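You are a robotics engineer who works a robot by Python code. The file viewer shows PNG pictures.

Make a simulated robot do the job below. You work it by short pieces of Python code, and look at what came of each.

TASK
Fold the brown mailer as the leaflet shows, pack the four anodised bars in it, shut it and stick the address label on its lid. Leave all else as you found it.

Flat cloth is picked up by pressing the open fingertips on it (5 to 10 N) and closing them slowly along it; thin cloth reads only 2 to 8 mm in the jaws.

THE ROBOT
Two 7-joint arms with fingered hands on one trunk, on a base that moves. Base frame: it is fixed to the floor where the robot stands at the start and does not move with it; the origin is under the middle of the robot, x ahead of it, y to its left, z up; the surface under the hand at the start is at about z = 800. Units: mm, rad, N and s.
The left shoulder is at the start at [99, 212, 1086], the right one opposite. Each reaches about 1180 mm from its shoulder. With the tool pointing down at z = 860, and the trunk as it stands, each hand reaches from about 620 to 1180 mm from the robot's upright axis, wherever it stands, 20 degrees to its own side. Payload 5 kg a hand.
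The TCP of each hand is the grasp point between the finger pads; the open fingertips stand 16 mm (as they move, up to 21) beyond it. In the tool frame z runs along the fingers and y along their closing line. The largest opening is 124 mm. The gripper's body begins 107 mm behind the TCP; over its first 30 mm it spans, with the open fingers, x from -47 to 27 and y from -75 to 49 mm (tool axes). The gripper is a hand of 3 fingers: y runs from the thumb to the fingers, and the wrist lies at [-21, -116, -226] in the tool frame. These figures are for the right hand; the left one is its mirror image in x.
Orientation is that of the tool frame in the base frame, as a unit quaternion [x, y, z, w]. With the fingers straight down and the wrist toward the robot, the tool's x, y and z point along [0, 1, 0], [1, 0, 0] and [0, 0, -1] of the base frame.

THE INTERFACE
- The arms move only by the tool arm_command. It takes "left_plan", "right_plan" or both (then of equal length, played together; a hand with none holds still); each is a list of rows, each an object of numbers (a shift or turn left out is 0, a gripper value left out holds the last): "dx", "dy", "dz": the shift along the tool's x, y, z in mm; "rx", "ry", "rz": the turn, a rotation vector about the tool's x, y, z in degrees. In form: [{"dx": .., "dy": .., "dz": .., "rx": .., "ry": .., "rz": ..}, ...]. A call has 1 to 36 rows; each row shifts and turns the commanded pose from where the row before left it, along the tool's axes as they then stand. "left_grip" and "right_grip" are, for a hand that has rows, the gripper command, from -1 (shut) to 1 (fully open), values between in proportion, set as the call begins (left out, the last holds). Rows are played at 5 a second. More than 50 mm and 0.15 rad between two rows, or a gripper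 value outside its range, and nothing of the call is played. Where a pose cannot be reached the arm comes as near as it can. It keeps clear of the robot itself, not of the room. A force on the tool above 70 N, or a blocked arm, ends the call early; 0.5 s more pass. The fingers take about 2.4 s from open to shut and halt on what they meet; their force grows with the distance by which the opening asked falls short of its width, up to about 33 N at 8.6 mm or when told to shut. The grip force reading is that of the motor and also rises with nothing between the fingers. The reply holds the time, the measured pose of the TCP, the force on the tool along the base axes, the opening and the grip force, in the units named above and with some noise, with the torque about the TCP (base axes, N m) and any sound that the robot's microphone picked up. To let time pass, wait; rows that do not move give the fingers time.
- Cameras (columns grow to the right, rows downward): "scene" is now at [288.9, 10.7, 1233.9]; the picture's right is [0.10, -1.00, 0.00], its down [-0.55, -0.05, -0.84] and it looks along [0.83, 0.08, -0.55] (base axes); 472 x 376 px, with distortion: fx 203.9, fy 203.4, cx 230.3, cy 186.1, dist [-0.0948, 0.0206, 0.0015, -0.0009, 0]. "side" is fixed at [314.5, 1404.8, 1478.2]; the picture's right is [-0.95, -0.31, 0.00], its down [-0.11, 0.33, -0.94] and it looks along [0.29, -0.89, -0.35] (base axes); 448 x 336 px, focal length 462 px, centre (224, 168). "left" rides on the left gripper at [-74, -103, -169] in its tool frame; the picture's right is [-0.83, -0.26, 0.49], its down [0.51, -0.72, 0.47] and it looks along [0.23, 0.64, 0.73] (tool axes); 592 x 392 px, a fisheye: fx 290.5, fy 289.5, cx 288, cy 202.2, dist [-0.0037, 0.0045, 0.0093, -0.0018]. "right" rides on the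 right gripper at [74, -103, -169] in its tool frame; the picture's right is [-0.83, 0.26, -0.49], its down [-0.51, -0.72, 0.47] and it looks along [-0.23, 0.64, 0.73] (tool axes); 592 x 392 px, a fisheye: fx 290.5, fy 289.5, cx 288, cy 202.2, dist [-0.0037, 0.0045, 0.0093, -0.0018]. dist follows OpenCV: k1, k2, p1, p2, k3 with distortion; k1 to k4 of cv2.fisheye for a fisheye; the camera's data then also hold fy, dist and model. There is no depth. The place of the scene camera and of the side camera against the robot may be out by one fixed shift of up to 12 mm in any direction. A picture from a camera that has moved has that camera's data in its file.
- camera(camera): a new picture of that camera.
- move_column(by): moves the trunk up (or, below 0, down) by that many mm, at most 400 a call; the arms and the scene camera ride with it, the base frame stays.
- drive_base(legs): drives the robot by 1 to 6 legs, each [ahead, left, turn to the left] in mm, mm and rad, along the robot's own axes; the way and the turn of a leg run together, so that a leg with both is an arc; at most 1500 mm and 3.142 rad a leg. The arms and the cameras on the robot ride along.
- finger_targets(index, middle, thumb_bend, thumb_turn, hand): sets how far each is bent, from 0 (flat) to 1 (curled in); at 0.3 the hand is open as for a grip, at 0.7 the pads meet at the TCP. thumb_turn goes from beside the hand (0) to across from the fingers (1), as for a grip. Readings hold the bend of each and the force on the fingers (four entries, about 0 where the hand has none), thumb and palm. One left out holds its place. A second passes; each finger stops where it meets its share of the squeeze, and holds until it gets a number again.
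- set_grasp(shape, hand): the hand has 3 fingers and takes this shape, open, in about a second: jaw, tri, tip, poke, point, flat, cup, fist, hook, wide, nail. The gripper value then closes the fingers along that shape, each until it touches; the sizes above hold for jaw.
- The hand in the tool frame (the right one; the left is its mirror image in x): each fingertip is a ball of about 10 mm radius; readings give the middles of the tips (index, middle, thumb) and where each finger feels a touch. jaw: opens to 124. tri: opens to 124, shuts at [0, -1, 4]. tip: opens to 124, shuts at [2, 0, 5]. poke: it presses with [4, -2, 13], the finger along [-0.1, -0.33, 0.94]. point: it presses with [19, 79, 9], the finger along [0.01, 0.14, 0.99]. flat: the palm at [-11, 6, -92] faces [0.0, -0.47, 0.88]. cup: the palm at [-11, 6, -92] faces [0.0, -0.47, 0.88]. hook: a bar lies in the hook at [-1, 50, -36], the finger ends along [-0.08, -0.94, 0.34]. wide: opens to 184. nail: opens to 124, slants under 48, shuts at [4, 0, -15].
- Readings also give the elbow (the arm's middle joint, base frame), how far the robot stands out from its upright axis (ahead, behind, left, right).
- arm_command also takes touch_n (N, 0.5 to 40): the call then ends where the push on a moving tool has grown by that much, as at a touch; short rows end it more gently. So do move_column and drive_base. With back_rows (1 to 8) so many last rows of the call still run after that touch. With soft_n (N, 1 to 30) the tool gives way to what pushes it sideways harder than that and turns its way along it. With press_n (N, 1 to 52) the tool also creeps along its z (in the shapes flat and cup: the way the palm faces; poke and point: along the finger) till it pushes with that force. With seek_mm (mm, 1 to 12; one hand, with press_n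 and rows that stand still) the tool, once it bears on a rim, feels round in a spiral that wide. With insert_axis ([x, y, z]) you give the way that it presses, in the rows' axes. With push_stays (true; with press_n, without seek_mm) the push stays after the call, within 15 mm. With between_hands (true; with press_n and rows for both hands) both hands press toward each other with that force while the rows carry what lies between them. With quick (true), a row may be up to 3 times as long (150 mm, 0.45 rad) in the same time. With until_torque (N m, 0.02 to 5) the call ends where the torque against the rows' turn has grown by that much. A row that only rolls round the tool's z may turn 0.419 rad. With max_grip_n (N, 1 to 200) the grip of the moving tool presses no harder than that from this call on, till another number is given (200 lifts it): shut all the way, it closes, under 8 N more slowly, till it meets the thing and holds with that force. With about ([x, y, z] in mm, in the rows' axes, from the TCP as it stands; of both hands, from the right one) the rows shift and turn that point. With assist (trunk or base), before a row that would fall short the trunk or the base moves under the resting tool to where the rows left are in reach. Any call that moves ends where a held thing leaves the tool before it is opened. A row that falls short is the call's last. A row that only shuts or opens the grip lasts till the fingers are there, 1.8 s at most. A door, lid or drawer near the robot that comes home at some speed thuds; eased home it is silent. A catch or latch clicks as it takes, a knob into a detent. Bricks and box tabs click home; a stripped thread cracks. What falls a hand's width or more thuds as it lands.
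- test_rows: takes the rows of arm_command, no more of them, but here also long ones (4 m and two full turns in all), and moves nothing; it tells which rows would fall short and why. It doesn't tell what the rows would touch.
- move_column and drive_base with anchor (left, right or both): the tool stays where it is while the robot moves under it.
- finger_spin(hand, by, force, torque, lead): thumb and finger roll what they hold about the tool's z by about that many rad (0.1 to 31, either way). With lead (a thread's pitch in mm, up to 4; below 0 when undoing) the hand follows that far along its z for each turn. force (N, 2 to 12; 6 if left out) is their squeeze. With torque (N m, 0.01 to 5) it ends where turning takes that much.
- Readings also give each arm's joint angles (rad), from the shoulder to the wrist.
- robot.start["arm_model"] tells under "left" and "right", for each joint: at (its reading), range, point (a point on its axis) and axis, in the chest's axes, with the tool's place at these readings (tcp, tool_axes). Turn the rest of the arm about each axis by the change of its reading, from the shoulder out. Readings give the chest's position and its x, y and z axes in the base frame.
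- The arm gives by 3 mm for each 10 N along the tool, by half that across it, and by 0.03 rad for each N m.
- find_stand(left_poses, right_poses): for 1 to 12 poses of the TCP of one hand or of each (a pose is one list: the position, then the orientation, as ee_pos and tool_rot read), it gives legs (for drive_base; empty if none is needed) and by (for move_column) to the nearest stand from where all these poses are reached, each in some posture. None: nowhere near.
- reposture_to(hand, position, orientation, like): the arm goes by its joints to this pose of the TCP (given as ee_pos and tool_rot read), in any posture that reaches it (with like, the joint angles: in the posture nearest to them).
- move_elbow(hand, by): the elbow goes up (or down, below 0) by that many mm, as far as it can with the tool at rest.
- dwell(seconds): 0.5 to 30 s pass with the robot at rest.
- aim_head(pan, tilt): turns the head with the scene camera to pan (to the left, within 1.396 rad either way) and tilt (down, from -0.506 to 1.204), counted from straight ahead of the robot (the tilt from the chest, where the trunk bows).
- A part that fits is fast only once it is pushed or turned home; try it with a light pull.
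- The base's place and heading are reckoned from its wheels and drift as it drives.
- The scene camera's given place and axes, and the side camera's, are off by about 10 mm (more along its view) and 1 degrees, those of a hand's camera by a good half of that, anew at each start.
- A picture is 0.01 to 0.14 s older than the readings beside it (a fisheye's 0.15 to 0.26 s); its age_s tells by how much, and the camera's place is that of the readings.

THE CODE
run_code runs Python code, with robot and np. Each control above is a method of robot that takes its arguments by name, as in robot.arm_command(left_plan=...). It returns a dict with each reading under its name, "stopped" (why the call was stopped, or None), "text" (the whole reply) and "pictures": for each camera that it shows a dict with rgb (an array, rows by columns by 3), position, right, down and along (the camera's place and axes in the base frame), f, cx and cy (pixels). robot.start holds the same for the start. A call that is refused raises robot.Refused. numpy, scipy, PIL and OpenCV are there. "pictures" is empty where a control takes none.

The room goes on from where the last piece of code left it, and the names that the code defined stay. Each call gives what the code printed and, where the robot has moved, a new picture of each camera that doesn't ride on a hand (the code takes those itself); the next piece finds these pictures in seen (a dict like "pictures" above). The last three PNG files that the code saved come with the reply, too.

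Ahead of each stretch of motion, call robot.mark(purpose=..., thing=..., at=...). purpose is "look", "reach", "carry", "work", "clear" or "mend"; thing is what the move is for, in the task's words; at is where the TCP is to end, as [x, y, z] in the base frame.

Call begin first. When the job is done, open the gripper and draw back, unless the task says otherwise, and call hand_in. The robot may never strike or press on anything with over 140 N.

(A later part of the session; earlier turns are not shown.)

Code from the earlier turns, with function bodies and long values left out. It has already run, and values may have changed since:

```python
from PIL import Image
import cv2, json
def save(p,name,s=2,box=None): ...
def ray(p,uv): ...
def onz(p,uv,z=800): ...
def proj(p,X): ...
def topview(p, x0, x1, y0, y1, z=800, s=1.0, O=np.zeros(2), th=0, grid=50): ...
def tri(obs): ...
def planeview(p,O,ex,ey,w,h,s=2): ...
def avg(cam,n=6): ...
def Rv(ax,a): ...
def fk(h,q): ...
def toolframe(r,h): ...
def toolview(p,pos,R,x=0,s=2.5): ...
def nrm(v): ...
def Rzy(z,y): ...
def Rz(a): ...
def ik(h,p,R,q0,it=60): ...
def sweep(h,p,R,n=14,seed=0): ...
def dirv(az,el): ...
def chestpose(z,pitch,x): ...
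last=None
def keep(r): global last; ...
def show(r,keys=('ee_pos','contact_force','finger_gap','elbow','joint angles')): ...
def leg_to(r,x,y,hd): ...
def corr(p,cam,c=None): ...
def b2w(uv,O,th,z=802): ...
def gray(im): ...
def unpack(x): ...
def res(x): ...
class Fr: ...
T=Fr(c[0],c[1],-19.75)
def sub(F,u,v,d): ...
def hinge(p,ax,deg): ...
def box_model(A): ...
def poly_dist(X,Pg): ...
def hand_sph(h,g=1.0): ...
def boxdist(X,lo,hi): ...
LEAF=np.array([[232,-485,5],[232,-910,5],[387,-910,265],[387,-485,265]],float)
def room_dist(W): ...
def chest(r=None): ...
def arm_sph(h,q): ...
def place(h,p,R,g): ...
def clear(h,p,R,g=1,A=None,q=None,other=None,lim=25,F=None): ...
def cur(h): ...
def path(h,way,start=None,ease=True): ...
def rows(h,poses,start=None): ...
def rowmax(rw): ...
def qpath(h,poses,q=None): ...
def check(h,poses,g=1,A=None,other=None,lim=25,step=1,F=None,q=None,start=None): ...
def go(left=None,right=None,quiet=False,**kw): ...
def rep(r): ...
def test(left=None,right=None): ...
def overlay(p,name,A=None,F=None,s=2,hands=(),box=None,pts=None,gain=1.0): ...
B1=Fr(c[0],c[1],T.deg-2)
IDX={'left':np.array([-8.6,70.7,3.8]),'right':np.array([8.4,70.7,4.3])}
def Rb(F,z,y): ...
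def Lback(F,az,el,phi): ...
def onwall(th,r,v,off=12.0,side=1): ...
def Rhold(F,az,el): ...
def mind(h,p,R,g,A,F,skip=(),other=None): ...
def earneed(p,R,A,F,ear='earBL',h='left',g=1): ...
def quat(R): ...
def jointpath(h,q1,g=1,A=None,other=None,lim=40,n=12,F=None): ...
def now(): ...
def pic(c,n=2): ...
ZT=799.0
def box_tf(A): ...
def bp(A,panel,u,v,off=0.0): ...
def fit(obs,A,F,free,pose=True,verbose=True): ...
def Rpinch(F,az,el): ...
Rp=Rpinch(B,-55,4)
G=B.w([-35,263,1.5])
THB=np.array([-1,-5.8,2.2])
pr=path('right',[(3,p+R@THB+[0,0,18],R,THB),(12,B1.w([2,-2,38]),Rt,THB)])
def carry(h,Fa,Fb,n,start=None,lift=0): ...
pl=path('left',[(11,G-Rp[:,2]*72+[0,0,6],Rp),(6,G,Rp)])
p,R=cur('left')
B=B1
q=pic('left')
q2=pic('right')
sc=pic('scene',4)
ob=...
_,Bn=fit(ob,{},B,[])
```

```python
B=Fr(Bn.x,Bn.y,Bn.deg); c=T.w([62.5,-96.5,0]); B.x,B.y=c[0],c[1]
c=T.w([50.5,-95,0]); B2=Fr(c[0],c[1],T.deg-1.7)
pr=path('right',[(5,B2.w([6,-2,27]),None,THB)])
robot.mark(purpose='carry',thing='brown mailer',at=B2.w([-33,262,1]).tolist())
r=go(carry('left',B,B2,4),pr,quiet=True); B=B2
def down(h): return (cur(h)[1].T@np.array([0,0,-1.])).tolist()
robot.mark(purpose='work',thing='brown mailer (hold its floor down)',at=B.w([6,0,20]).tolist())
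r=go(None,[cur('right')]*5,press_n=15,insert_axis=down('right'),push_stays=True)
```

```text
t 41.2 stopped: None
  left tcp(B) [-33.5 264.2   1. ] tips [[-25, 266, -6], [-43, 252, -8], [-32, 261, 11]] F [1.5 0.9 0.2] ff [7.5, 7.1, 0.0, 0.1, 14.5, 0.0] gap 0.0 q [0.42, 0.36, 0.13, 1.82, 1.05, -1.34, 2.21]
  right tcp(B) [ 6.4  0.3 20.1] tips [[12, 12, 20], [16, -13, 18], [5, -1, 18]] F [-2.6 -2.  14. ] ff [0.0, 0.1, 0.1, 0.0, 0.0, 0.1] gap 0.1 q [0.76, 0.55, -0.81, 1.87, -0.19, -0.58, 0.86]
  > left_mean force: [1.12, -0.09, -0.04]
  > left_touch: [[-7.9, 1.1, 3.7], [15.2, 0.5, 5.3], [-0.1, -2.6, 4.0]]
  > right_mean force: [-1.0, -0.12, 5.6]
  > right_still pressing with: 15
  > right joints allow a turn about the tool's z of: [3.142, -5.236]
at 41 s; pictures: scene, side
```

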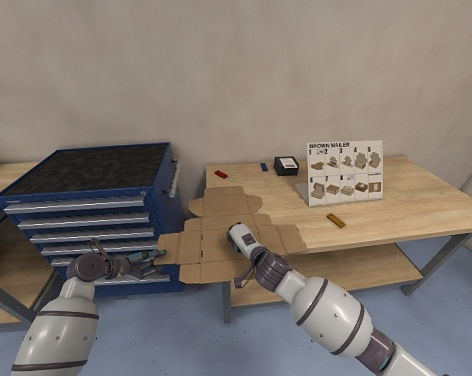

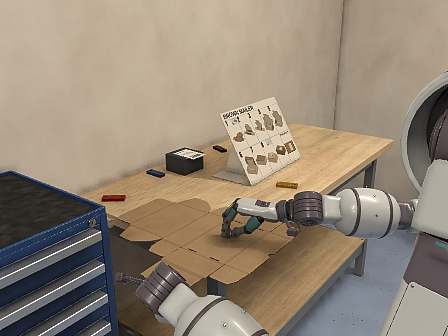

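```python
_hs=hand_sph
def hand_sph(h,g=1.0):
    S_,nm=_hs(h,g); i=list(nm).index('thb_tip'); d=nrm(S_[i,:3]-S_[i-1,:3])
    S_=np.vstack([S_,np.r_[S_[i,:3]+8*d,8.5]]); nm=np.r_[nm,['thb_tip']]
    S_[nm=='cam',3]=np.minimum(S_[nm=='cam',3],23); return S_,nm
def room_dist(W):
    X=T.l(W)
    return {'bench':np.minimum(boxdist(X,[0,-1450,-40],[700,0,0]),boxdist(X,[25,-1450,-900],[700,-25,-35])),'cart':np.min([boxdist(X,[228,200,-900],[720,900,170]),boxdist(X,[198,235,-900],[720,900,140]),boxdist(X,[272,140,62],[680,215,94])],axis=0),'leaflet':poly_dist(X,LEAF),'wall':715-X[:,0],'disp':boxdist(X,[480,-545,0],[640,-415,75])}
def drawhand(p,name,h,g,s=2,A=None):
    overlay(p,name,A,s=s); im=np.array(Image.open(name)); S_,nm=place(h,*cur(h),g)
    for X in S_[::2]:
        x,y=(proj(p,X[:3])[0]+0.5)*s-0.5; cv2.circle(im,(int(x),int(y)),int(X[3]/np.linalg.norm(X[:3]-p['position'])*p['f']*s),(255,255,0),1)
    Image.fromarray(im).save(name)
q2=pic('right'); drawhand(q2,'a.png','left',0.02,A={})
I=IDX['left']; oth=place('right',*cur('right'),0)[0]
p,R=cur('left')
pl=path('left',[(4,p+R@I,R,I),(7,B.w([50,268,-48]),Lback(B,-62,6,86),I),(6,B.w([128,200,-34]),Lback(B,-76,10,78),I),(6,B.w([144,122,-24]),Lback(B,-88,13,72),I)])
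gs=np.interp(np.arange(len(pl)),[0,11],[0.05,1])
qq=check('left',pl,gs,{},lim=14,other=oth)
def backpose(t,rr=None):
    az=np.interp(t,[0,30,60,90,120],[-88,-94,-97,-97,-95]); el=np.interp(t,[0,30,60,90,120],[13,9,6,8,12]); ph=np.interp(t,[0,30,60,90,120],[72,52,36,20,10])
    R=Lback(B,az,el,ph); v=np.interp(t,[0,28,55],[122,120,100]); rr=rr or np.interp(t,[0,60],[66,66])
    n=B.R@np.array([np.sin(np.radians(t)),0,-np.cos(np.radians(t))])
    p=B.w(onwall(t,rr,v))-R@I; m=(R@(np.array([15.4,71,5.1])-I))@n
    if m<0: p=p-n*m
    return p,R
ths=np.linspace(0,112,15); pb=[backpose(t) for t in ths]
check('left',pb,1,[{'back':t} for t in ths],q=qq,start=pl[-1],other=oth,lim=10)
for t in (110,120,130): print(t,clear('right',*cur('right'),0,{'back':t}))
```

```text
left 23 rows, max (np.float64(19.3), np.float64(0.06))
   0 ['inL:thb_tip:-1']  
   1 ['inL:thb_tip:5']  
   2 ['inL:thb_tip:10']  
   13 ['inL:mid:12']  
   14 ['inL:palm:1']  
   15 ['inL:palm:-10']  
   16 ['inL:palm:-11']  
   17 ['inL:palm:-7']  
   18 ['inL:palm:0']  
   19 ['earBL:idx:11', 'inL:palm:7']  
   20 ['earBL:idx:-1', 'inL:palm:12']  
   21 ['earBL:idx:-10']  
   22 ['bench:idx_tip:12', 'earBL:idx:-12']  
   q end [ 0.96  0.31 -0.24  1.33  1.03 -1.41  1.67] elbow [-317.  302.  115.]
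left 15 rows, max (np.float64(13.5), np.float64(0.104))
   0 ['back:idx_tip:2', 'earBL:idx:-14']  
   1 ['back:idx_tip:2', 'earBL:mid:-13']  
   2 ['back:idx_tip:2', 'earBL:mid:-13']  
   3 ['back:idx_tip:2', 'earBL:mid:-13']  
   4 ['back:idx_tip:1', 'earBL:mid:-12']  
   5 ['back:idx_tip:1', 'lid:idx_tip:9', 'earBL:mid:-13', 'dustL:idx_tip:9']  
   6 ['back:mid_tip:1', 'lid:idx_tip:8', 'earBL:mid:-14', 'dustL:idx_tip:10']  
   7 ['back:mid_tip:0', 'lid:idx_tip:9', 'earBL:mid:-13']  
   8 ['back:mid_tip:0', 'earBL:mid:-14']  
   9 ['back:mid_tip:0', 'earBL:mid:-13']  
   10 ['back:mid_tip:0', 'earBL:mid:-11']  
   11 ['back:mid_tip:0', 'earBL:mid:-10']  
   12 ['back:mid_tip:0', 'earBL:mid:-9']  
   13 ['back:mid_tip:0', 'earBL:mid:-7']  
   14 ['back:mid_tip:0', 'earBL:mid:-4']  
   q end [ 0.61  0.3  -0.06  1.66  1.34 -1.01  0.62] elbow [-458.  317.   45.]
110 ['bench:thb_tip:-1', 'floor:thb_tip:-4', 'back:mid:14', 'lid:mid:13']
120 ['bench:thb_tip:-1', 'floor:thb_tip:-4', 'back:mid:1', 'lid:mid:-3']
130 ['bench:thb_tip:-1', 'floor:thb_tip:-4', 'back:mid:-9', 'lid:palm:-16']
at 41 s; pictures: a.png
```

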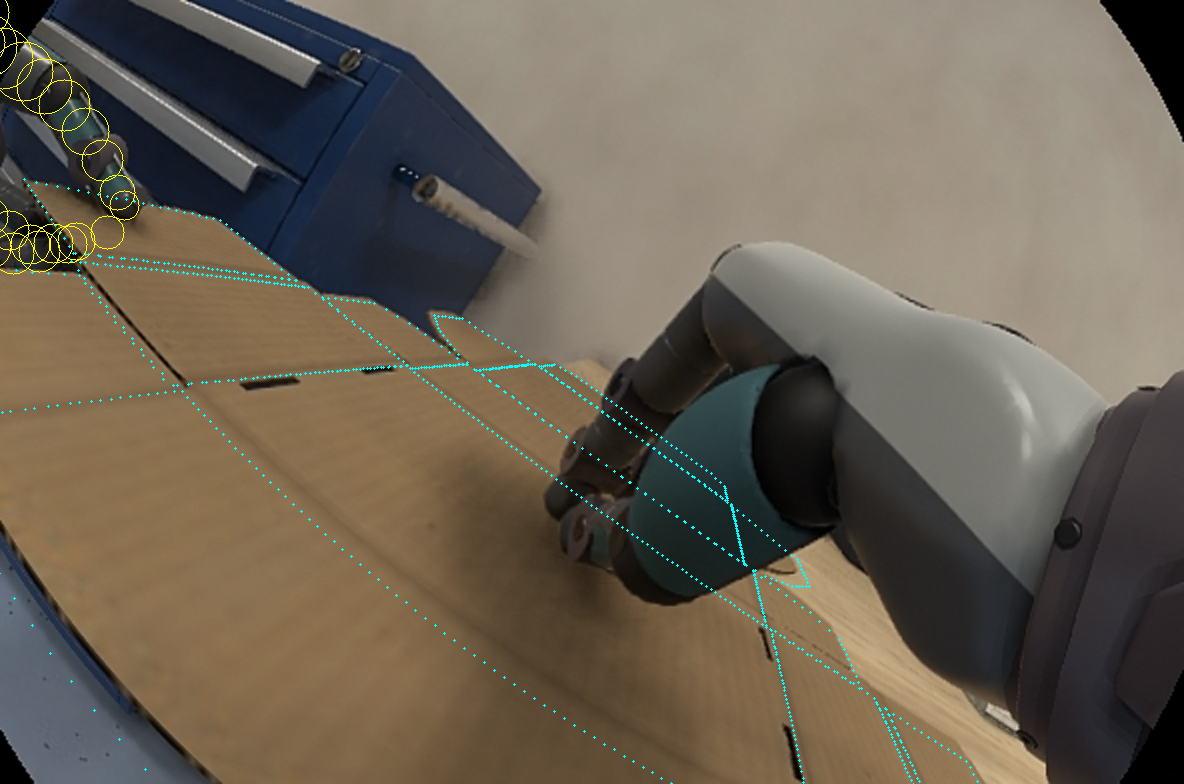

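```python
pl=path('left',[(4,p+R@I,R,I),(7,B.w([45,275,-42]),Lback(B,-62,8,86),I),(6,B.w([132,232,-20]),Lback(B,-76,12,80),I),(3,B.w([145,185,-22]),Lback(B,-83,11,78),I),(5,B.w([144,124,-24]),Lback(B,-88,12,73),I)])
gs=np.interp(np.arange(len(pl)),[0,11],[0.05,1])
qq=check('left',pl,gs,{},lim=16,other=oth); test(pl)
```

```text
left 25 rows, max (np.float64(18.2), np.float64(0.055))
   0 ['inL:thb_tip:-1']  
   1 ['inL:thb_tip:5']  
   2 ['inL:thb_tip:10']  
   14 ['inL:mid:9']  
   15 ['inL:mid:3']  
   16 ['cart:palm:16', 'inL:mid:4']  
   17 ['inL:mid:8']  
   18 ['earBL:idx_tip:14', 'inL:palm:12']  
   19 ['cart:cam:12', 'earBL:idx_tip:12', 'inL:palm:16']  
   20 ['cart:cam:12', 'earBL:idx_tip:13']  
   21 ['cart:cam:14', 'earBL:idx:11']  
   22 ['earBL:idx:0']  
   23 ['earBL:idx:-8']  
   24 ['bench:idx_tip:14', 'back:idx_tip:16', 'earBL:idx:-10', 'outL:palm:15']  
   q end [ 0.96  0.31 -0.23  1.31  1.05 -1.42  1.67] elbow [-315.  301.  116.]
test: every row is in reach
left fingertips at the last pose, as now bent (base frame): [[834.0, 277.0, 834.0], [814.0, 285.0, 827.0], [821.0, 279.0, 849.0]]
at 41 s; pictures: scene, side
```

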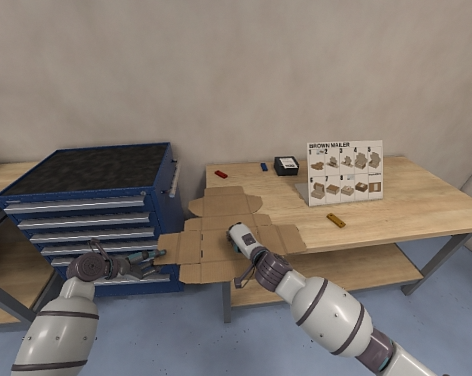

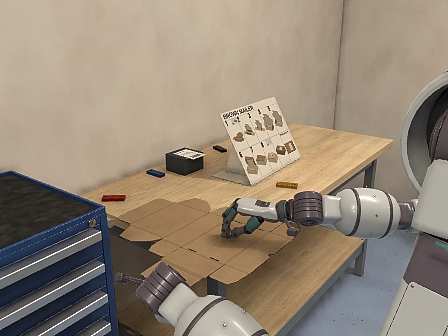

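```python
pl=path('left',[(4,p+R@I,R,I),(7,B.w([45,277,-42]),Lback(B,-62,8,86),I),(6,B.w([130,236,-19]),Lback(B,-76,14,80),I),(3,B.w([142,185,-21]),Lback(B,-83,14,77),I),(5,B.w([144,124,-22]),Lback(B,-88,13,73),I)])
robot.mark(purpose='reach',thing='brown mailer (back wall)',at=pl[-1][0].tolist())
r=go(pl,None,left_grip=1)
q=pic('left'); q2=pic('right')
overlay(q,'a.png',{},hands=['left']); drawhand(q2,'b.png','left',1,A={})
```

```text
t 50.0 stopped: None
  left tcp(B) [114.6 110.4  43.3] tips [[141, 119, -16], [120, 122, -29], [93, 92, 110]] F [-0.2  0.2 -0.9] ff [0.9, 0.0, 0.1, 0.0, 0.0, 0.1] gap 116.4 q [0.97, 0.31, -0.24, 1.32, 1.03, -1.44, 1.68]
  right tcp(B) [ 6.3 -0.4 18.6] tips [[12, 11, 19], [16, -14, 17], [6, -2, 17]] F [-3.5 -2.7 13.4] ff [0.0, 0.0, 0.0, 0.0, 34.0, 0.0] gap 0.1 q [0.76, 0.55, -0.81, 1.87, -0.19, -0.58, 0.86]
  > left_touch: [[-16.8, 32.3, -76.2], -, -]
  > right_still pressing with: 15
  > right_touch: [-, -, [1.0, -0.7, 7.4]]
  > left joints allow a turn about the tool's z of: [2.618, -1.396]
at 51 s; pictures: scene, side, a.png, b.png
```

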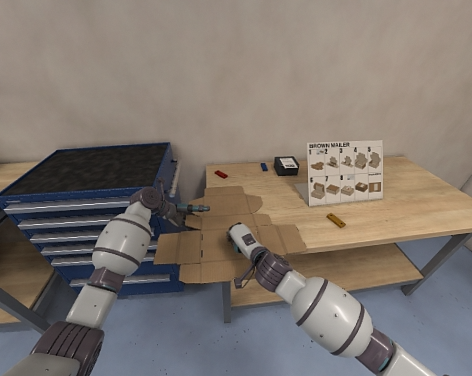

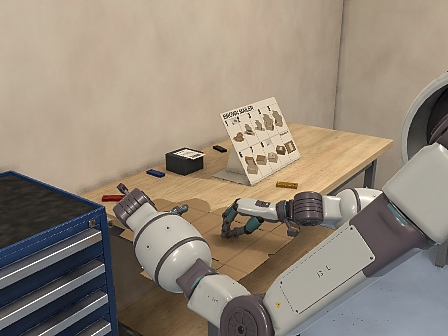

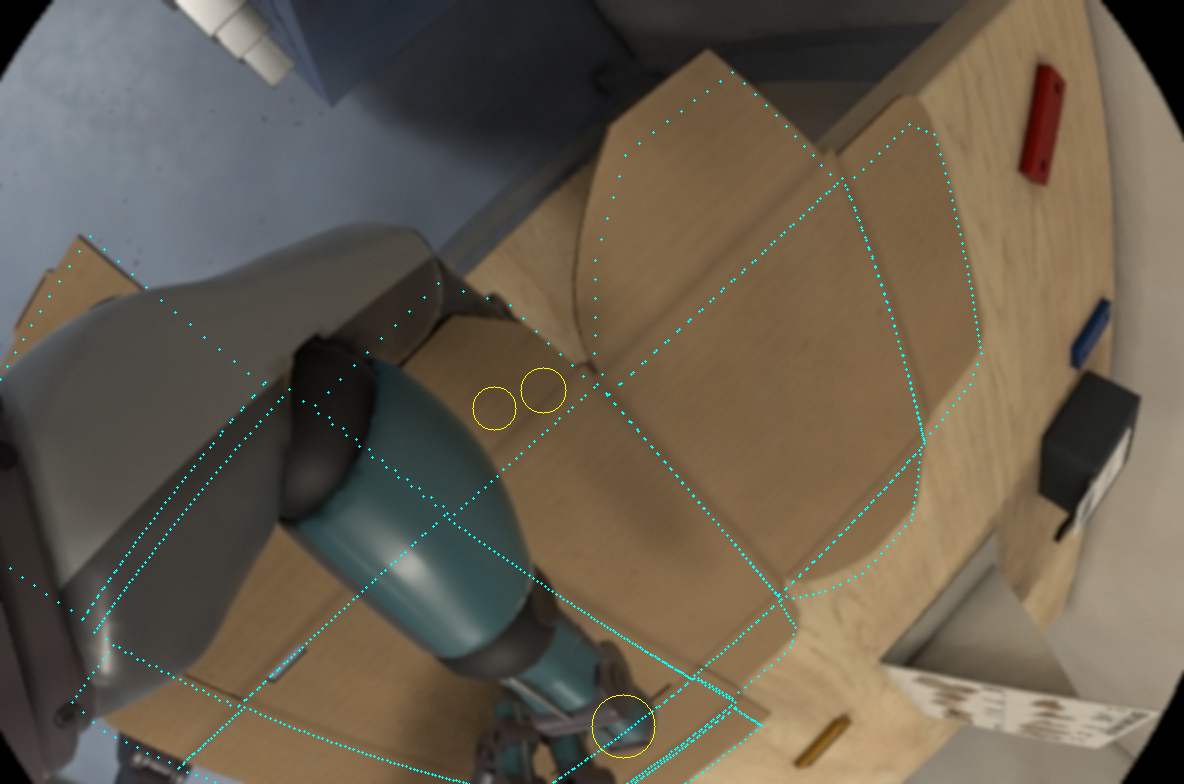

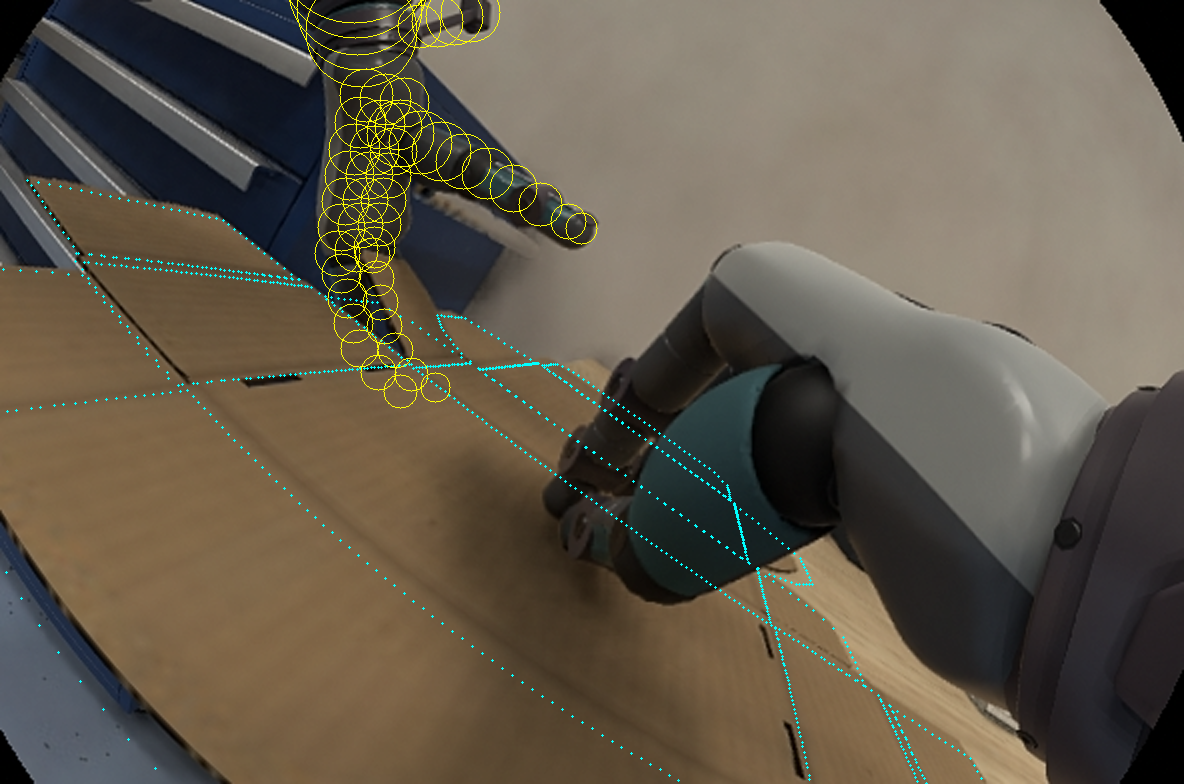

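```python
ob=[(q,'dustL',278,180,np.array([708,50])/2),(q,'dustL',220,180,np.array([608,128])/2),(q,'lid',307,108,np.array([833,155])/2),(q,'lid',159,108,np.array([594,374])/2),(q,'inL',71.5,287,np.array([79,237])/2),(q,'floor',42,112,np.array([288,665])/2),(q,'lid',159,-108,np.array([785,587])/2),(q,'inR',71.5,-287,np.array([770,716])/2),
 (q2,'floor',-79,118.5,np.array([188,382])/2),(q2,'floor',-42,112,np.array([271,382])/2),(q2,'floor',42,-112,np.array([767,640])/2),(q2,'floor',-42,-112,np.array([795,748])/2),(q2,'inL',-71.5,287,np.array([26,175])/2),(q2,'inL',71.5,287,np.array([214,213])/2),(q2,'front',-159,115.5,np.array([-40,470])/2)][:-1]
ob.pop(5)
A_,Bn=fit(ob,{},B,['back'])
overlay(q,'a.png',A_,F=Bn); overlay(q2,'b.png',A_,F=Bn)
print(last['left_fingertips'],last['left_bend'])
```

```text
Fr(684.8,221.3,-19.69) in T [ 57.2 -93. ] 0.1 {'back': np.float64(-1.4)} res [2.6 2.7 2.6 3.9 2.5 4.1 1.7 1.7 1.6 1.2 3.5 2.4 2.1]
[[-8.1, 65.1, 5.9], [16.4, 71.6, 5.7], [0.4, -72.1, 2.1]] [0.34, 0.3, 0.33, 0.97]
at 51 s; pictures: a.png, b.png
```

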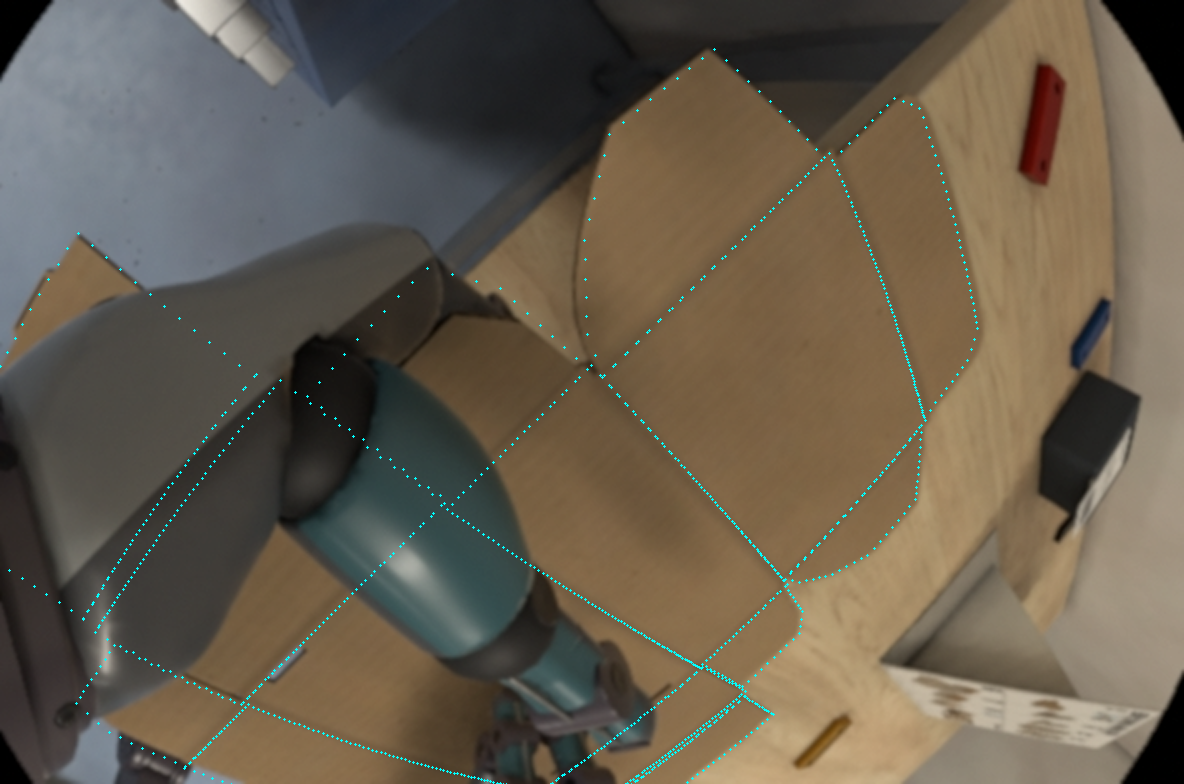

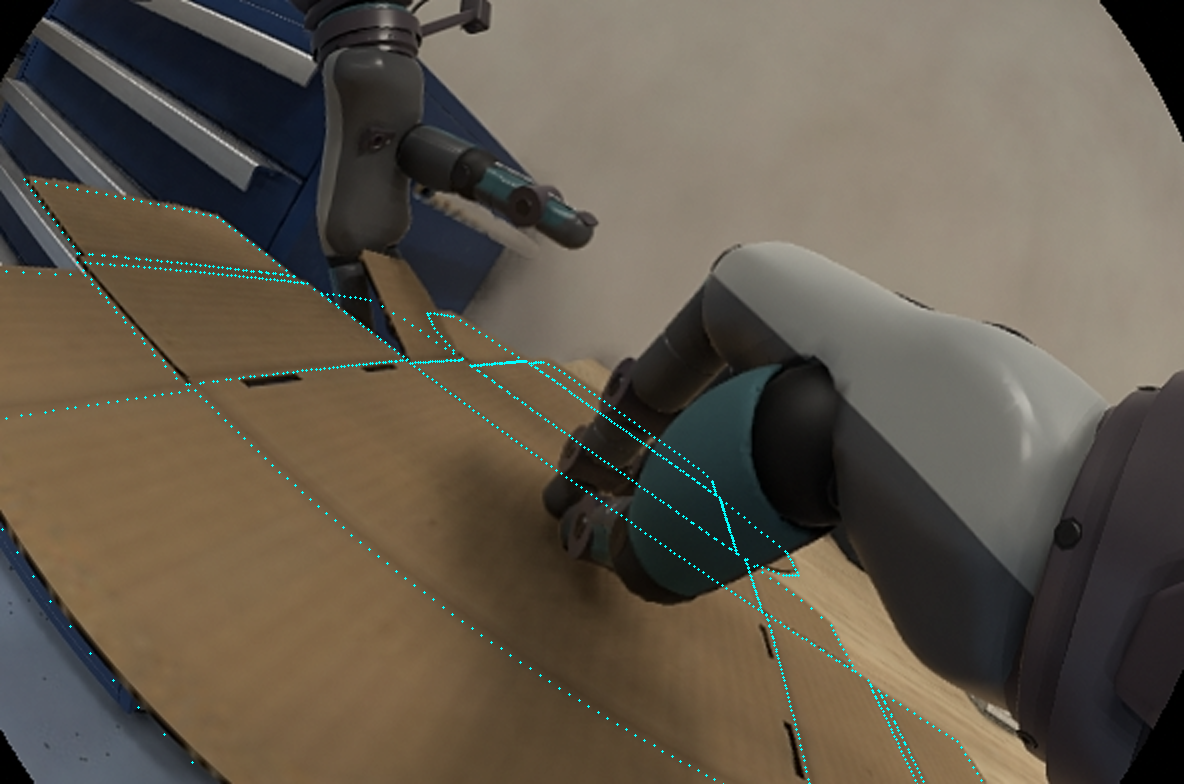

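```python
B=Fr(Bn.x,Bn.y-0.5,Bn.deg-0.1)
def backpose(t,rr=64):
    tips=np.array(last['left_fingertips'])
    az=np.interp(t,[0,30,60,90,120],[-89,-94,-97,-97,-95]); el=np.interp(t,[0,30,60,90,120],[13,9,6,8,12]); ph=np.interp(t,[0,30,60,90,120],[72,52,36,20,10])
    R=Lback(B,az,el,ph); v=np.interp(t,[0,30,58],[114,113,98])
    n=B.R@np.array([np.sin(np.radians(t)),0,-np.cos(np.radians(t))])
    p=B.w(onwall(t,rr,v))-R@tips[0]; m=(R@(tips[1]-tips[0]))@n
    if m<0: p=p-n*m
    return p,R
ths=[0,5,12,20,28,36,44,52,58,62]; pb=[backpose(t) for t in ths]
oth=place('right',*cur('right'),0)[0]
check('left',pb,1,[{'back':t,'earBL':45} for t in ths],other=oth,lim=10)
robot.mark(purpose='work',thing='brown mailer (fold the back wall up)',at=backpose(112)[0].tolist())
r=go(pb,None)
q=pic('left'); q2=pic('right'); A={'back':62,'earBL':25}
overlay(q,'a.png',A,hands=['left']); overlay(q2,'b.png',A,hands=['left'])
```

```text
left 10 rows, max (np.float64(9.0), np.float64(0.1))
   0 ['back:idx_tip:6', 'earBL:idx_tip:6']  
   1 ['back:idx_tip:6', 'earBL:idx_tip:6']  
   2 ['back:idx_tip:6', 'earBL:idx_tip:6']  
   3 ['back:idx_tip:6', 'earBL:idx_tip:6']  
   4 ['back:idx_tip:6', 'earBL:idx_tip:6']  
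   5 ['back:idx_tip:6', 'earBL:idx_tip:7']  
   6 ['back:idx_tip:6', 'earBL:mid_tip:8']  
   7 ['back:mid_tip:5', 'earBL:mid_tip:8']  
   8 ['back:mid_tip:4', 'earBL:mid_tip:9']  
   9 ['back:mid_tip:4', 'earBL:mid_tip:8']  
   q end [ 0.77  0.32 -0.12  1.51  1.26 -1.15  1.02] elbow [-390.  314.   72.]
t 54.0 stopped: None
  left tcp(B) [ 64.  109.6  81.7] tips [[118, 99, 53], [113, 104, 27], [5, 110, 123]] F [ 3.7  3.1 -2.4] ff [4.7, 0.0, 0.0, 0.0, 0.1, 0.0] gap 116.3 q [0.77, 0.31, -0.11, 1.5, 1.25, -1.16, 1.02]
  right tcp(B) [ 2.  -2.7 18.4] tips [[8, 8, 20], [12, -17, 17], [2, -4, 17]] F [-1.4 -4.3 14.4] ff [0.0, 0.1, 0.1, 0.1, 34.5, 0.0] gap 0.1 q [0.76, 0.55, -0.81, 1.87, -0.2, -0.58, 0.86]
  > left_touch: [[-9.1, 49.7, -11.8], -, -]
  > right_still pressing with: 15
  > right_touch: [-, -, [1.0, 0.1, 7.1]]
  > left joints allow a turn about the tool's z of: [2.269, -2.094]
at 55 s; pictures: scene, side, a.png, b.png
```

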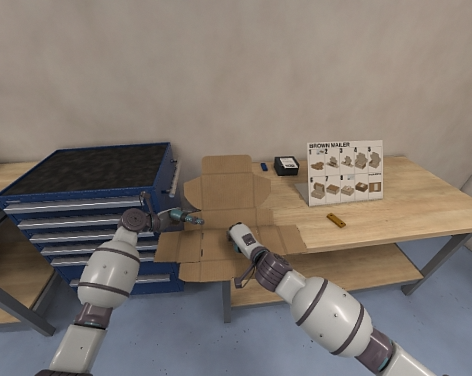

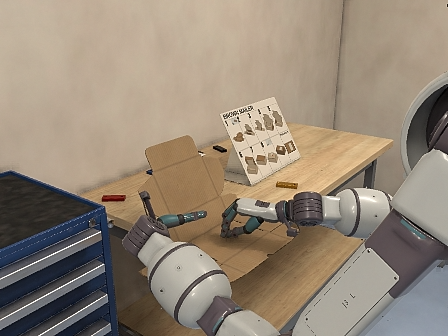

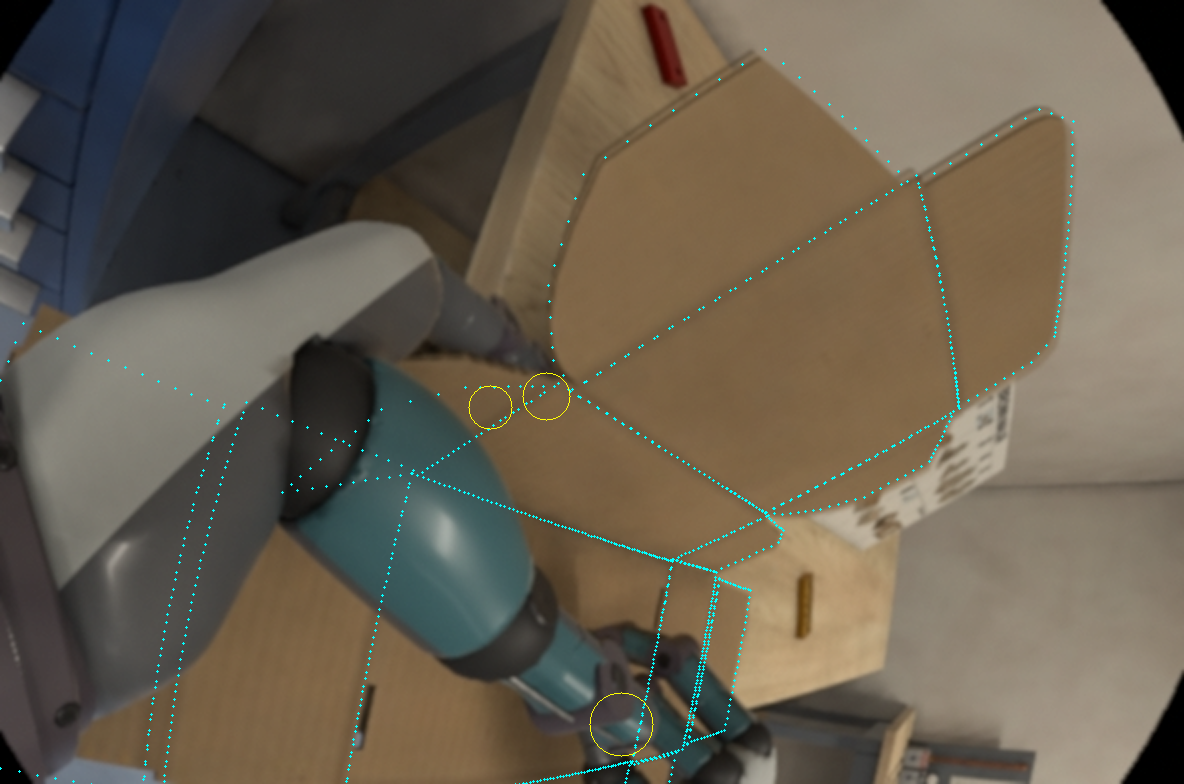

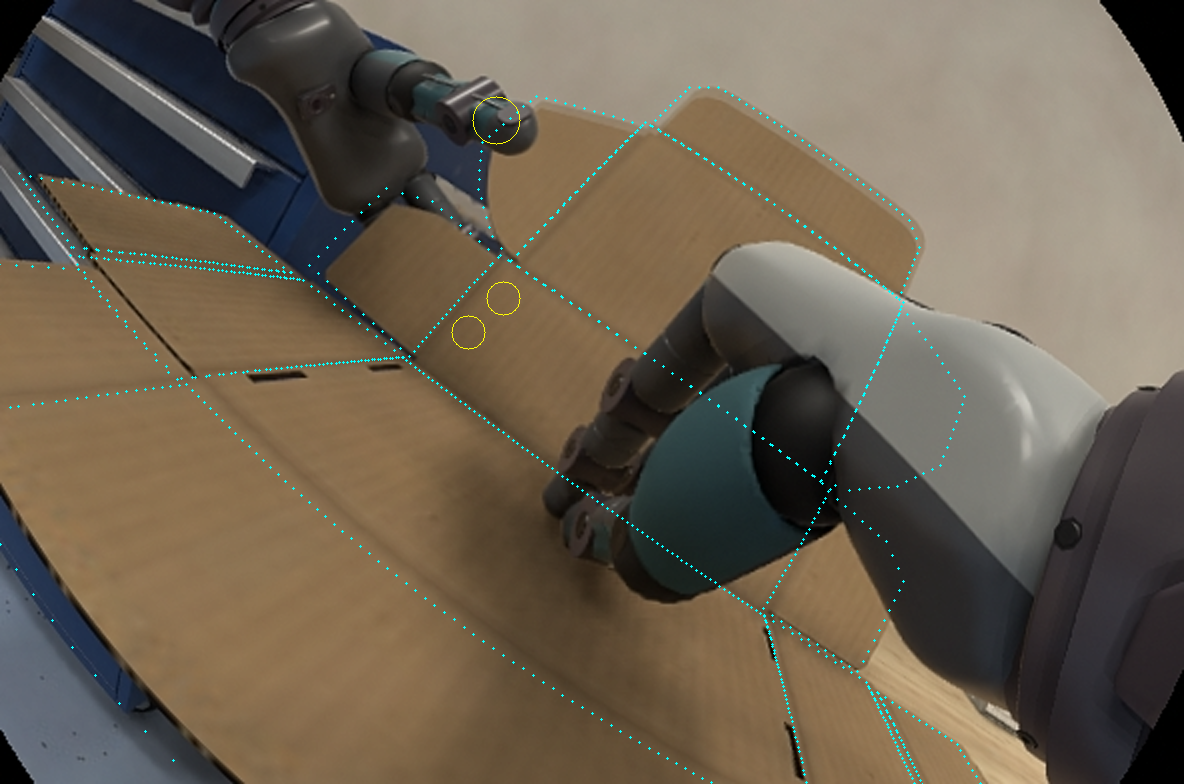

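```python
ob=[(q2,'floor',-79,118.5,np.array([196,377])/2),(q2,'floor',-42,112,np.array([277,376])/2),(q2,'floor',42,112,np.array([385,368])/2),(q2,'floor',42,-112,np.array([770,642])/2),(q2,'floor',-42,-112,np.array([795,748])/2),(q2,'inL',-71.5,287,np.array([38,175])/2),(q2,'inL',71.5,287,np.array([222,213])/2),
 (q2,'earBL',80.5,189,np.array([325,274])/2),(q2,'earBL',141,189,np.array([392,204])/2),(q2,'lid',159,108,np.array([514,259])/2),(q2,'dustL',278,180,np.array([536,107])/2),(q2,'lid',307,108,np.array([655,133])/2),
 (q,'dustL',278,180,np.array([755,53])/2),(q,'dustL',220,180,np.array([598,158])/2),(q,'lid',307,108,np.array([914,178])/2),(q,'floor',-42,112,np.array([364,717])/2),(q,'inL',71.5,287,np.array([40,307])/2),(q,'lid',307,-108,np.array([958,408])/2),(q,'inR',71.5,-287,np.array([750,590])/2)]
A_,Bn=fit(ob,A,B,['back','lid','earBL'])
overlay(q,'a.png',A_,F=Bn); overlay(q2,'b.png',A_,F=Bn)
S_,nm=place('right',*cur('right'),0); drawhand(q,'c.png','right',0)
```

```text
Fr(688.1,217.8,-20.69) in T [ 61.5 -95.3] -0.9 {'back': np.float64(59.7), 'lid': np.float64(3.3), 'earBL': np.float64(14.3)} res [2.2 2.5 1.3 2.1 3.7 2.2 2.2 1.7 1.4 4.9 4.1 3.3 8.1 2.1 3.5 3.9 2.4 1.
 0.2]
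at 55 s; pictures: a.png, b.png, c.png
```

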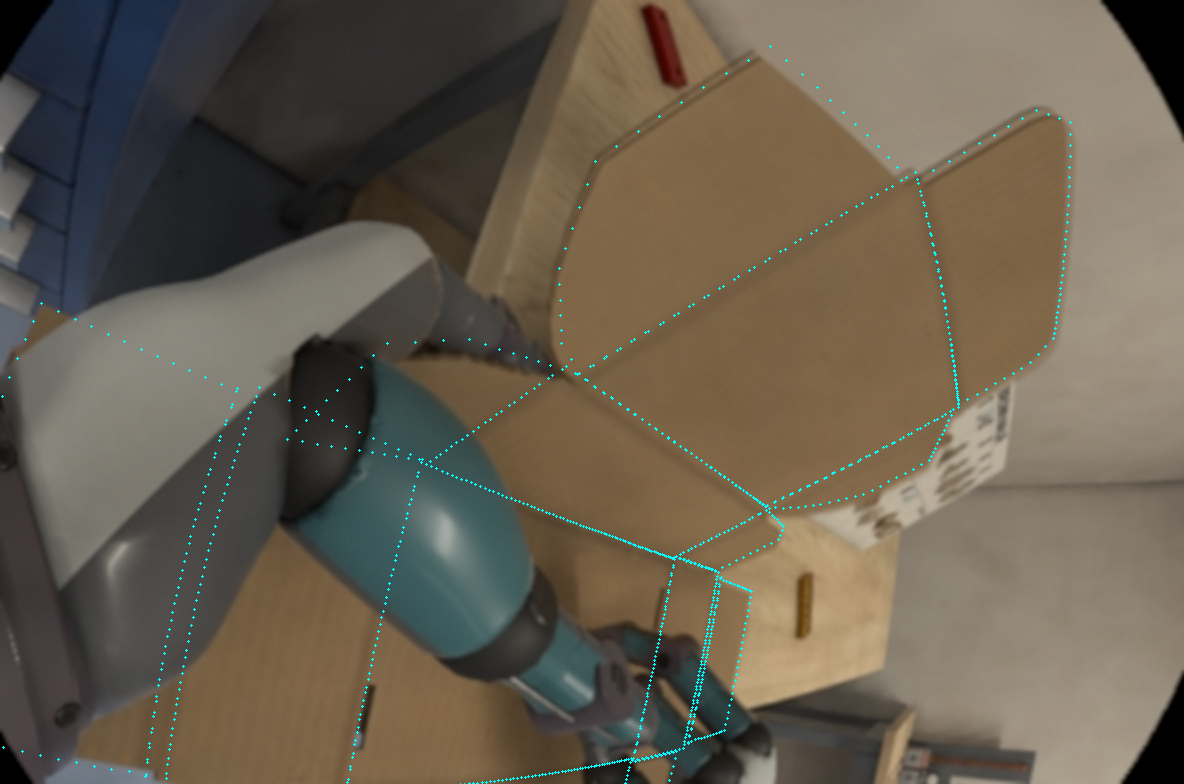

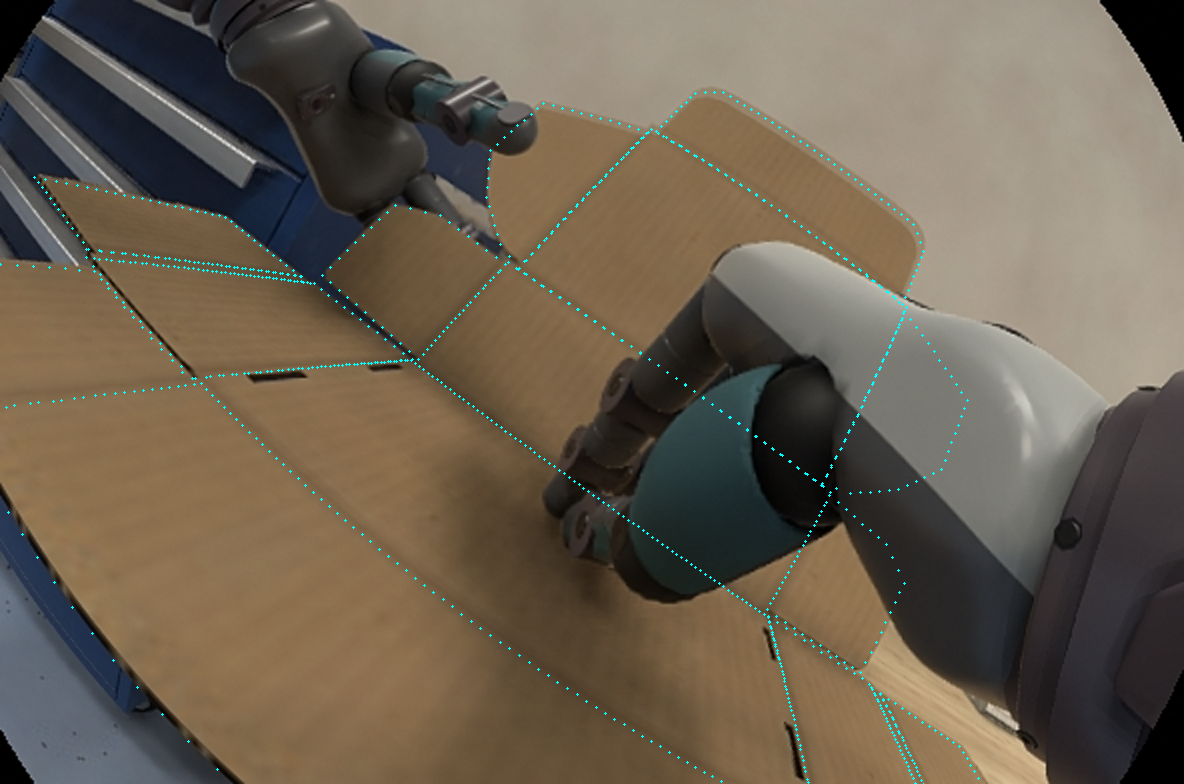

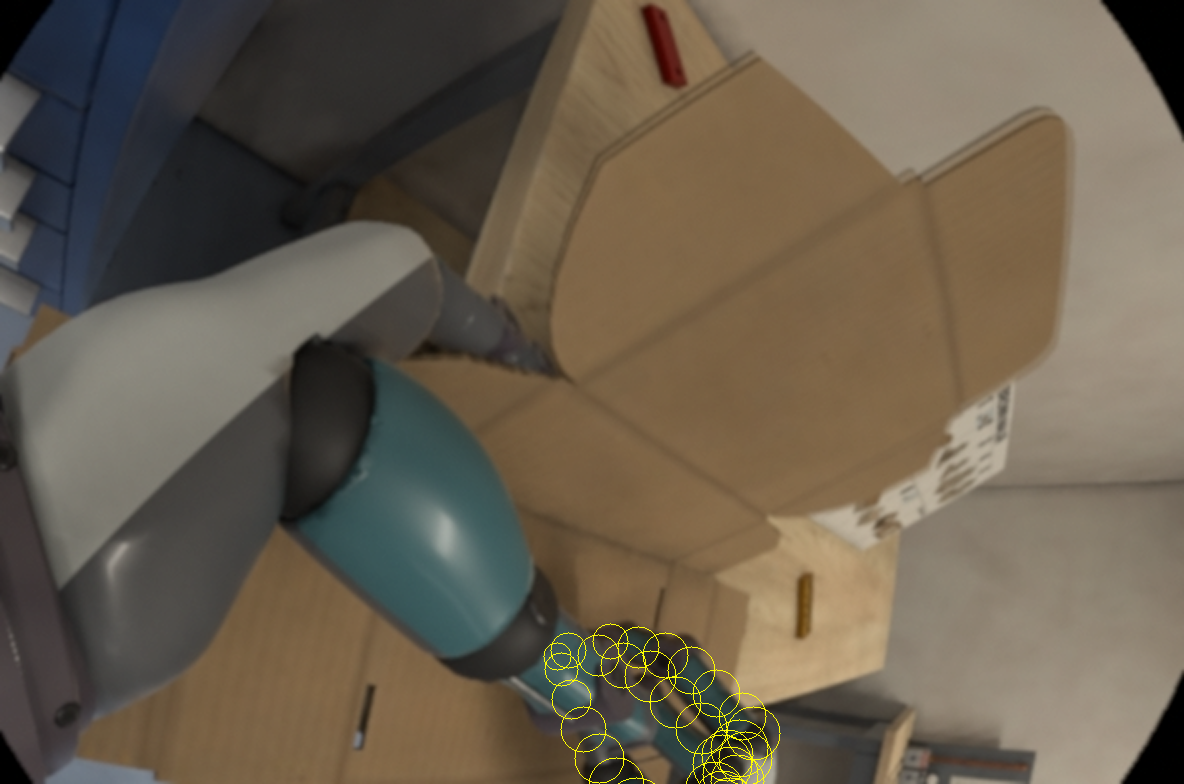

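```python
B=Fr(Bn.x,Bn.y,Bn.deg)
r=go(None,[cur('right')]*2,press_n=23,insert_axis=down('right'),push_stays=True,quiet=True)
def backpose(t,rr=64,off=10.0):
    tips=np.array(last['left_fingertips'])
    az=np.interp(t,[0,30,60,90,120],[-89,-94,-96,-96,-94]); el=np.interp(t,[0,30,60,90,120],[13,9,6,8,12]); ph=np.interp(t,[0,30,60,90,120],[72,52,36,18,4])
    R=Lback(B,az,el,ph); v=np.interp(t,[0,30,58],[114,113,100])
    n=B.R@np.array([np.sin(np.radians(t)),0,-np.cos(np.radians(t))])
    p=B.w(onwall(t,rr,v,off))-R@tips[0]; m=(R@(tips[1]-tips[0]))@n
    if m<0: p=p-n*m
    return p,R
ths=[64,70,78,86,94,102,108,113,116,117]; pb=[backpose(t) for t in ths]
check('left',pb,1,[{'back':t,'earBL':25} for t in ths],other=place('right',*cur('right'),0)[0],lim=10)
r=go(pb,None)
q=pic('left',1); q2=pic('right',1); A={'back':117,'earBL':14}
overlay(q,'a.png',A,hands=['left']); overlay(q2,'b.png',A,hands=['left'])
```

```text
left 10 rows, max (np.float64(10.3), np.float64(0.083))
   0 ['back:mid_tip:4', 'earBL:mid_tip:7']  
   1 ['back:mid_tip:3', 'earBL:mid_tip:6']  
   2 ['back:mid_tip:1', 'earBL:mid_tip:5']  
   3 ['back:mid_tip:-0', 'earBL:mid_tip:4']  
   4 ['back:mid_tip:-2', 'earBL:mid_tip:3']  
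   5 ['back:mid_tip:-2', 'earBL:mid_tip:2']  
   6 ['back:mid_tip:-2', 'earBL:mid_tip:2']  
   7 ['back:mid_tip:-2', 'earBL:mid_tip:2']  
   8 ['back:mid_tip:-2', 'earBL:mid_tip:2']  
   9 ['back:mid_tip:-2', 'earBL:mid_tip:2']  
   q end [ 0.58  0.27 -0.04  1.63  1.39 -0.96  0.42] elbow [-469.  303.   37.]
t 60.8 stopped: None
  left tcp(B) [ -1.8 110.3  66.5] tips [[61, 99, 67], [69, 105, 42], [-74, 112, 73]] F [ 5.2 -0.6  0. ] ff [2.1, 1.9, 0.0, 0.0, 0.0, 0.1] gap 116.1 q [0.58, 0.27, -0.04, 1.62, 1.4, -0.96, 0.42]
  right tcp(B) [-4.  -0.8 15.8] tips [[3, 11, 16], [8, -12, 16], [-3, -2, 15]] F [-2.  -4.2 22.3] ff [0.0, 0.1, 0.0, 0.0, 44.8, 0.0] gap 0.1 q [0.75, 0.54, -0.8, 1.86, -0.2, -0.57, 0.86]
  > left_touch: [[-5.3, 55.5, 7.2], [19.4, 66.0, 4.7], -]
  > right_still pressing with: 23
  > right_touch: [-, -, [1.8, 0.9, 8.1]]
  > left joints allow a turn about the tool's z of: [2.793, -2.967]
at 62 s; pictures: scene, side, a.png, b.png
```

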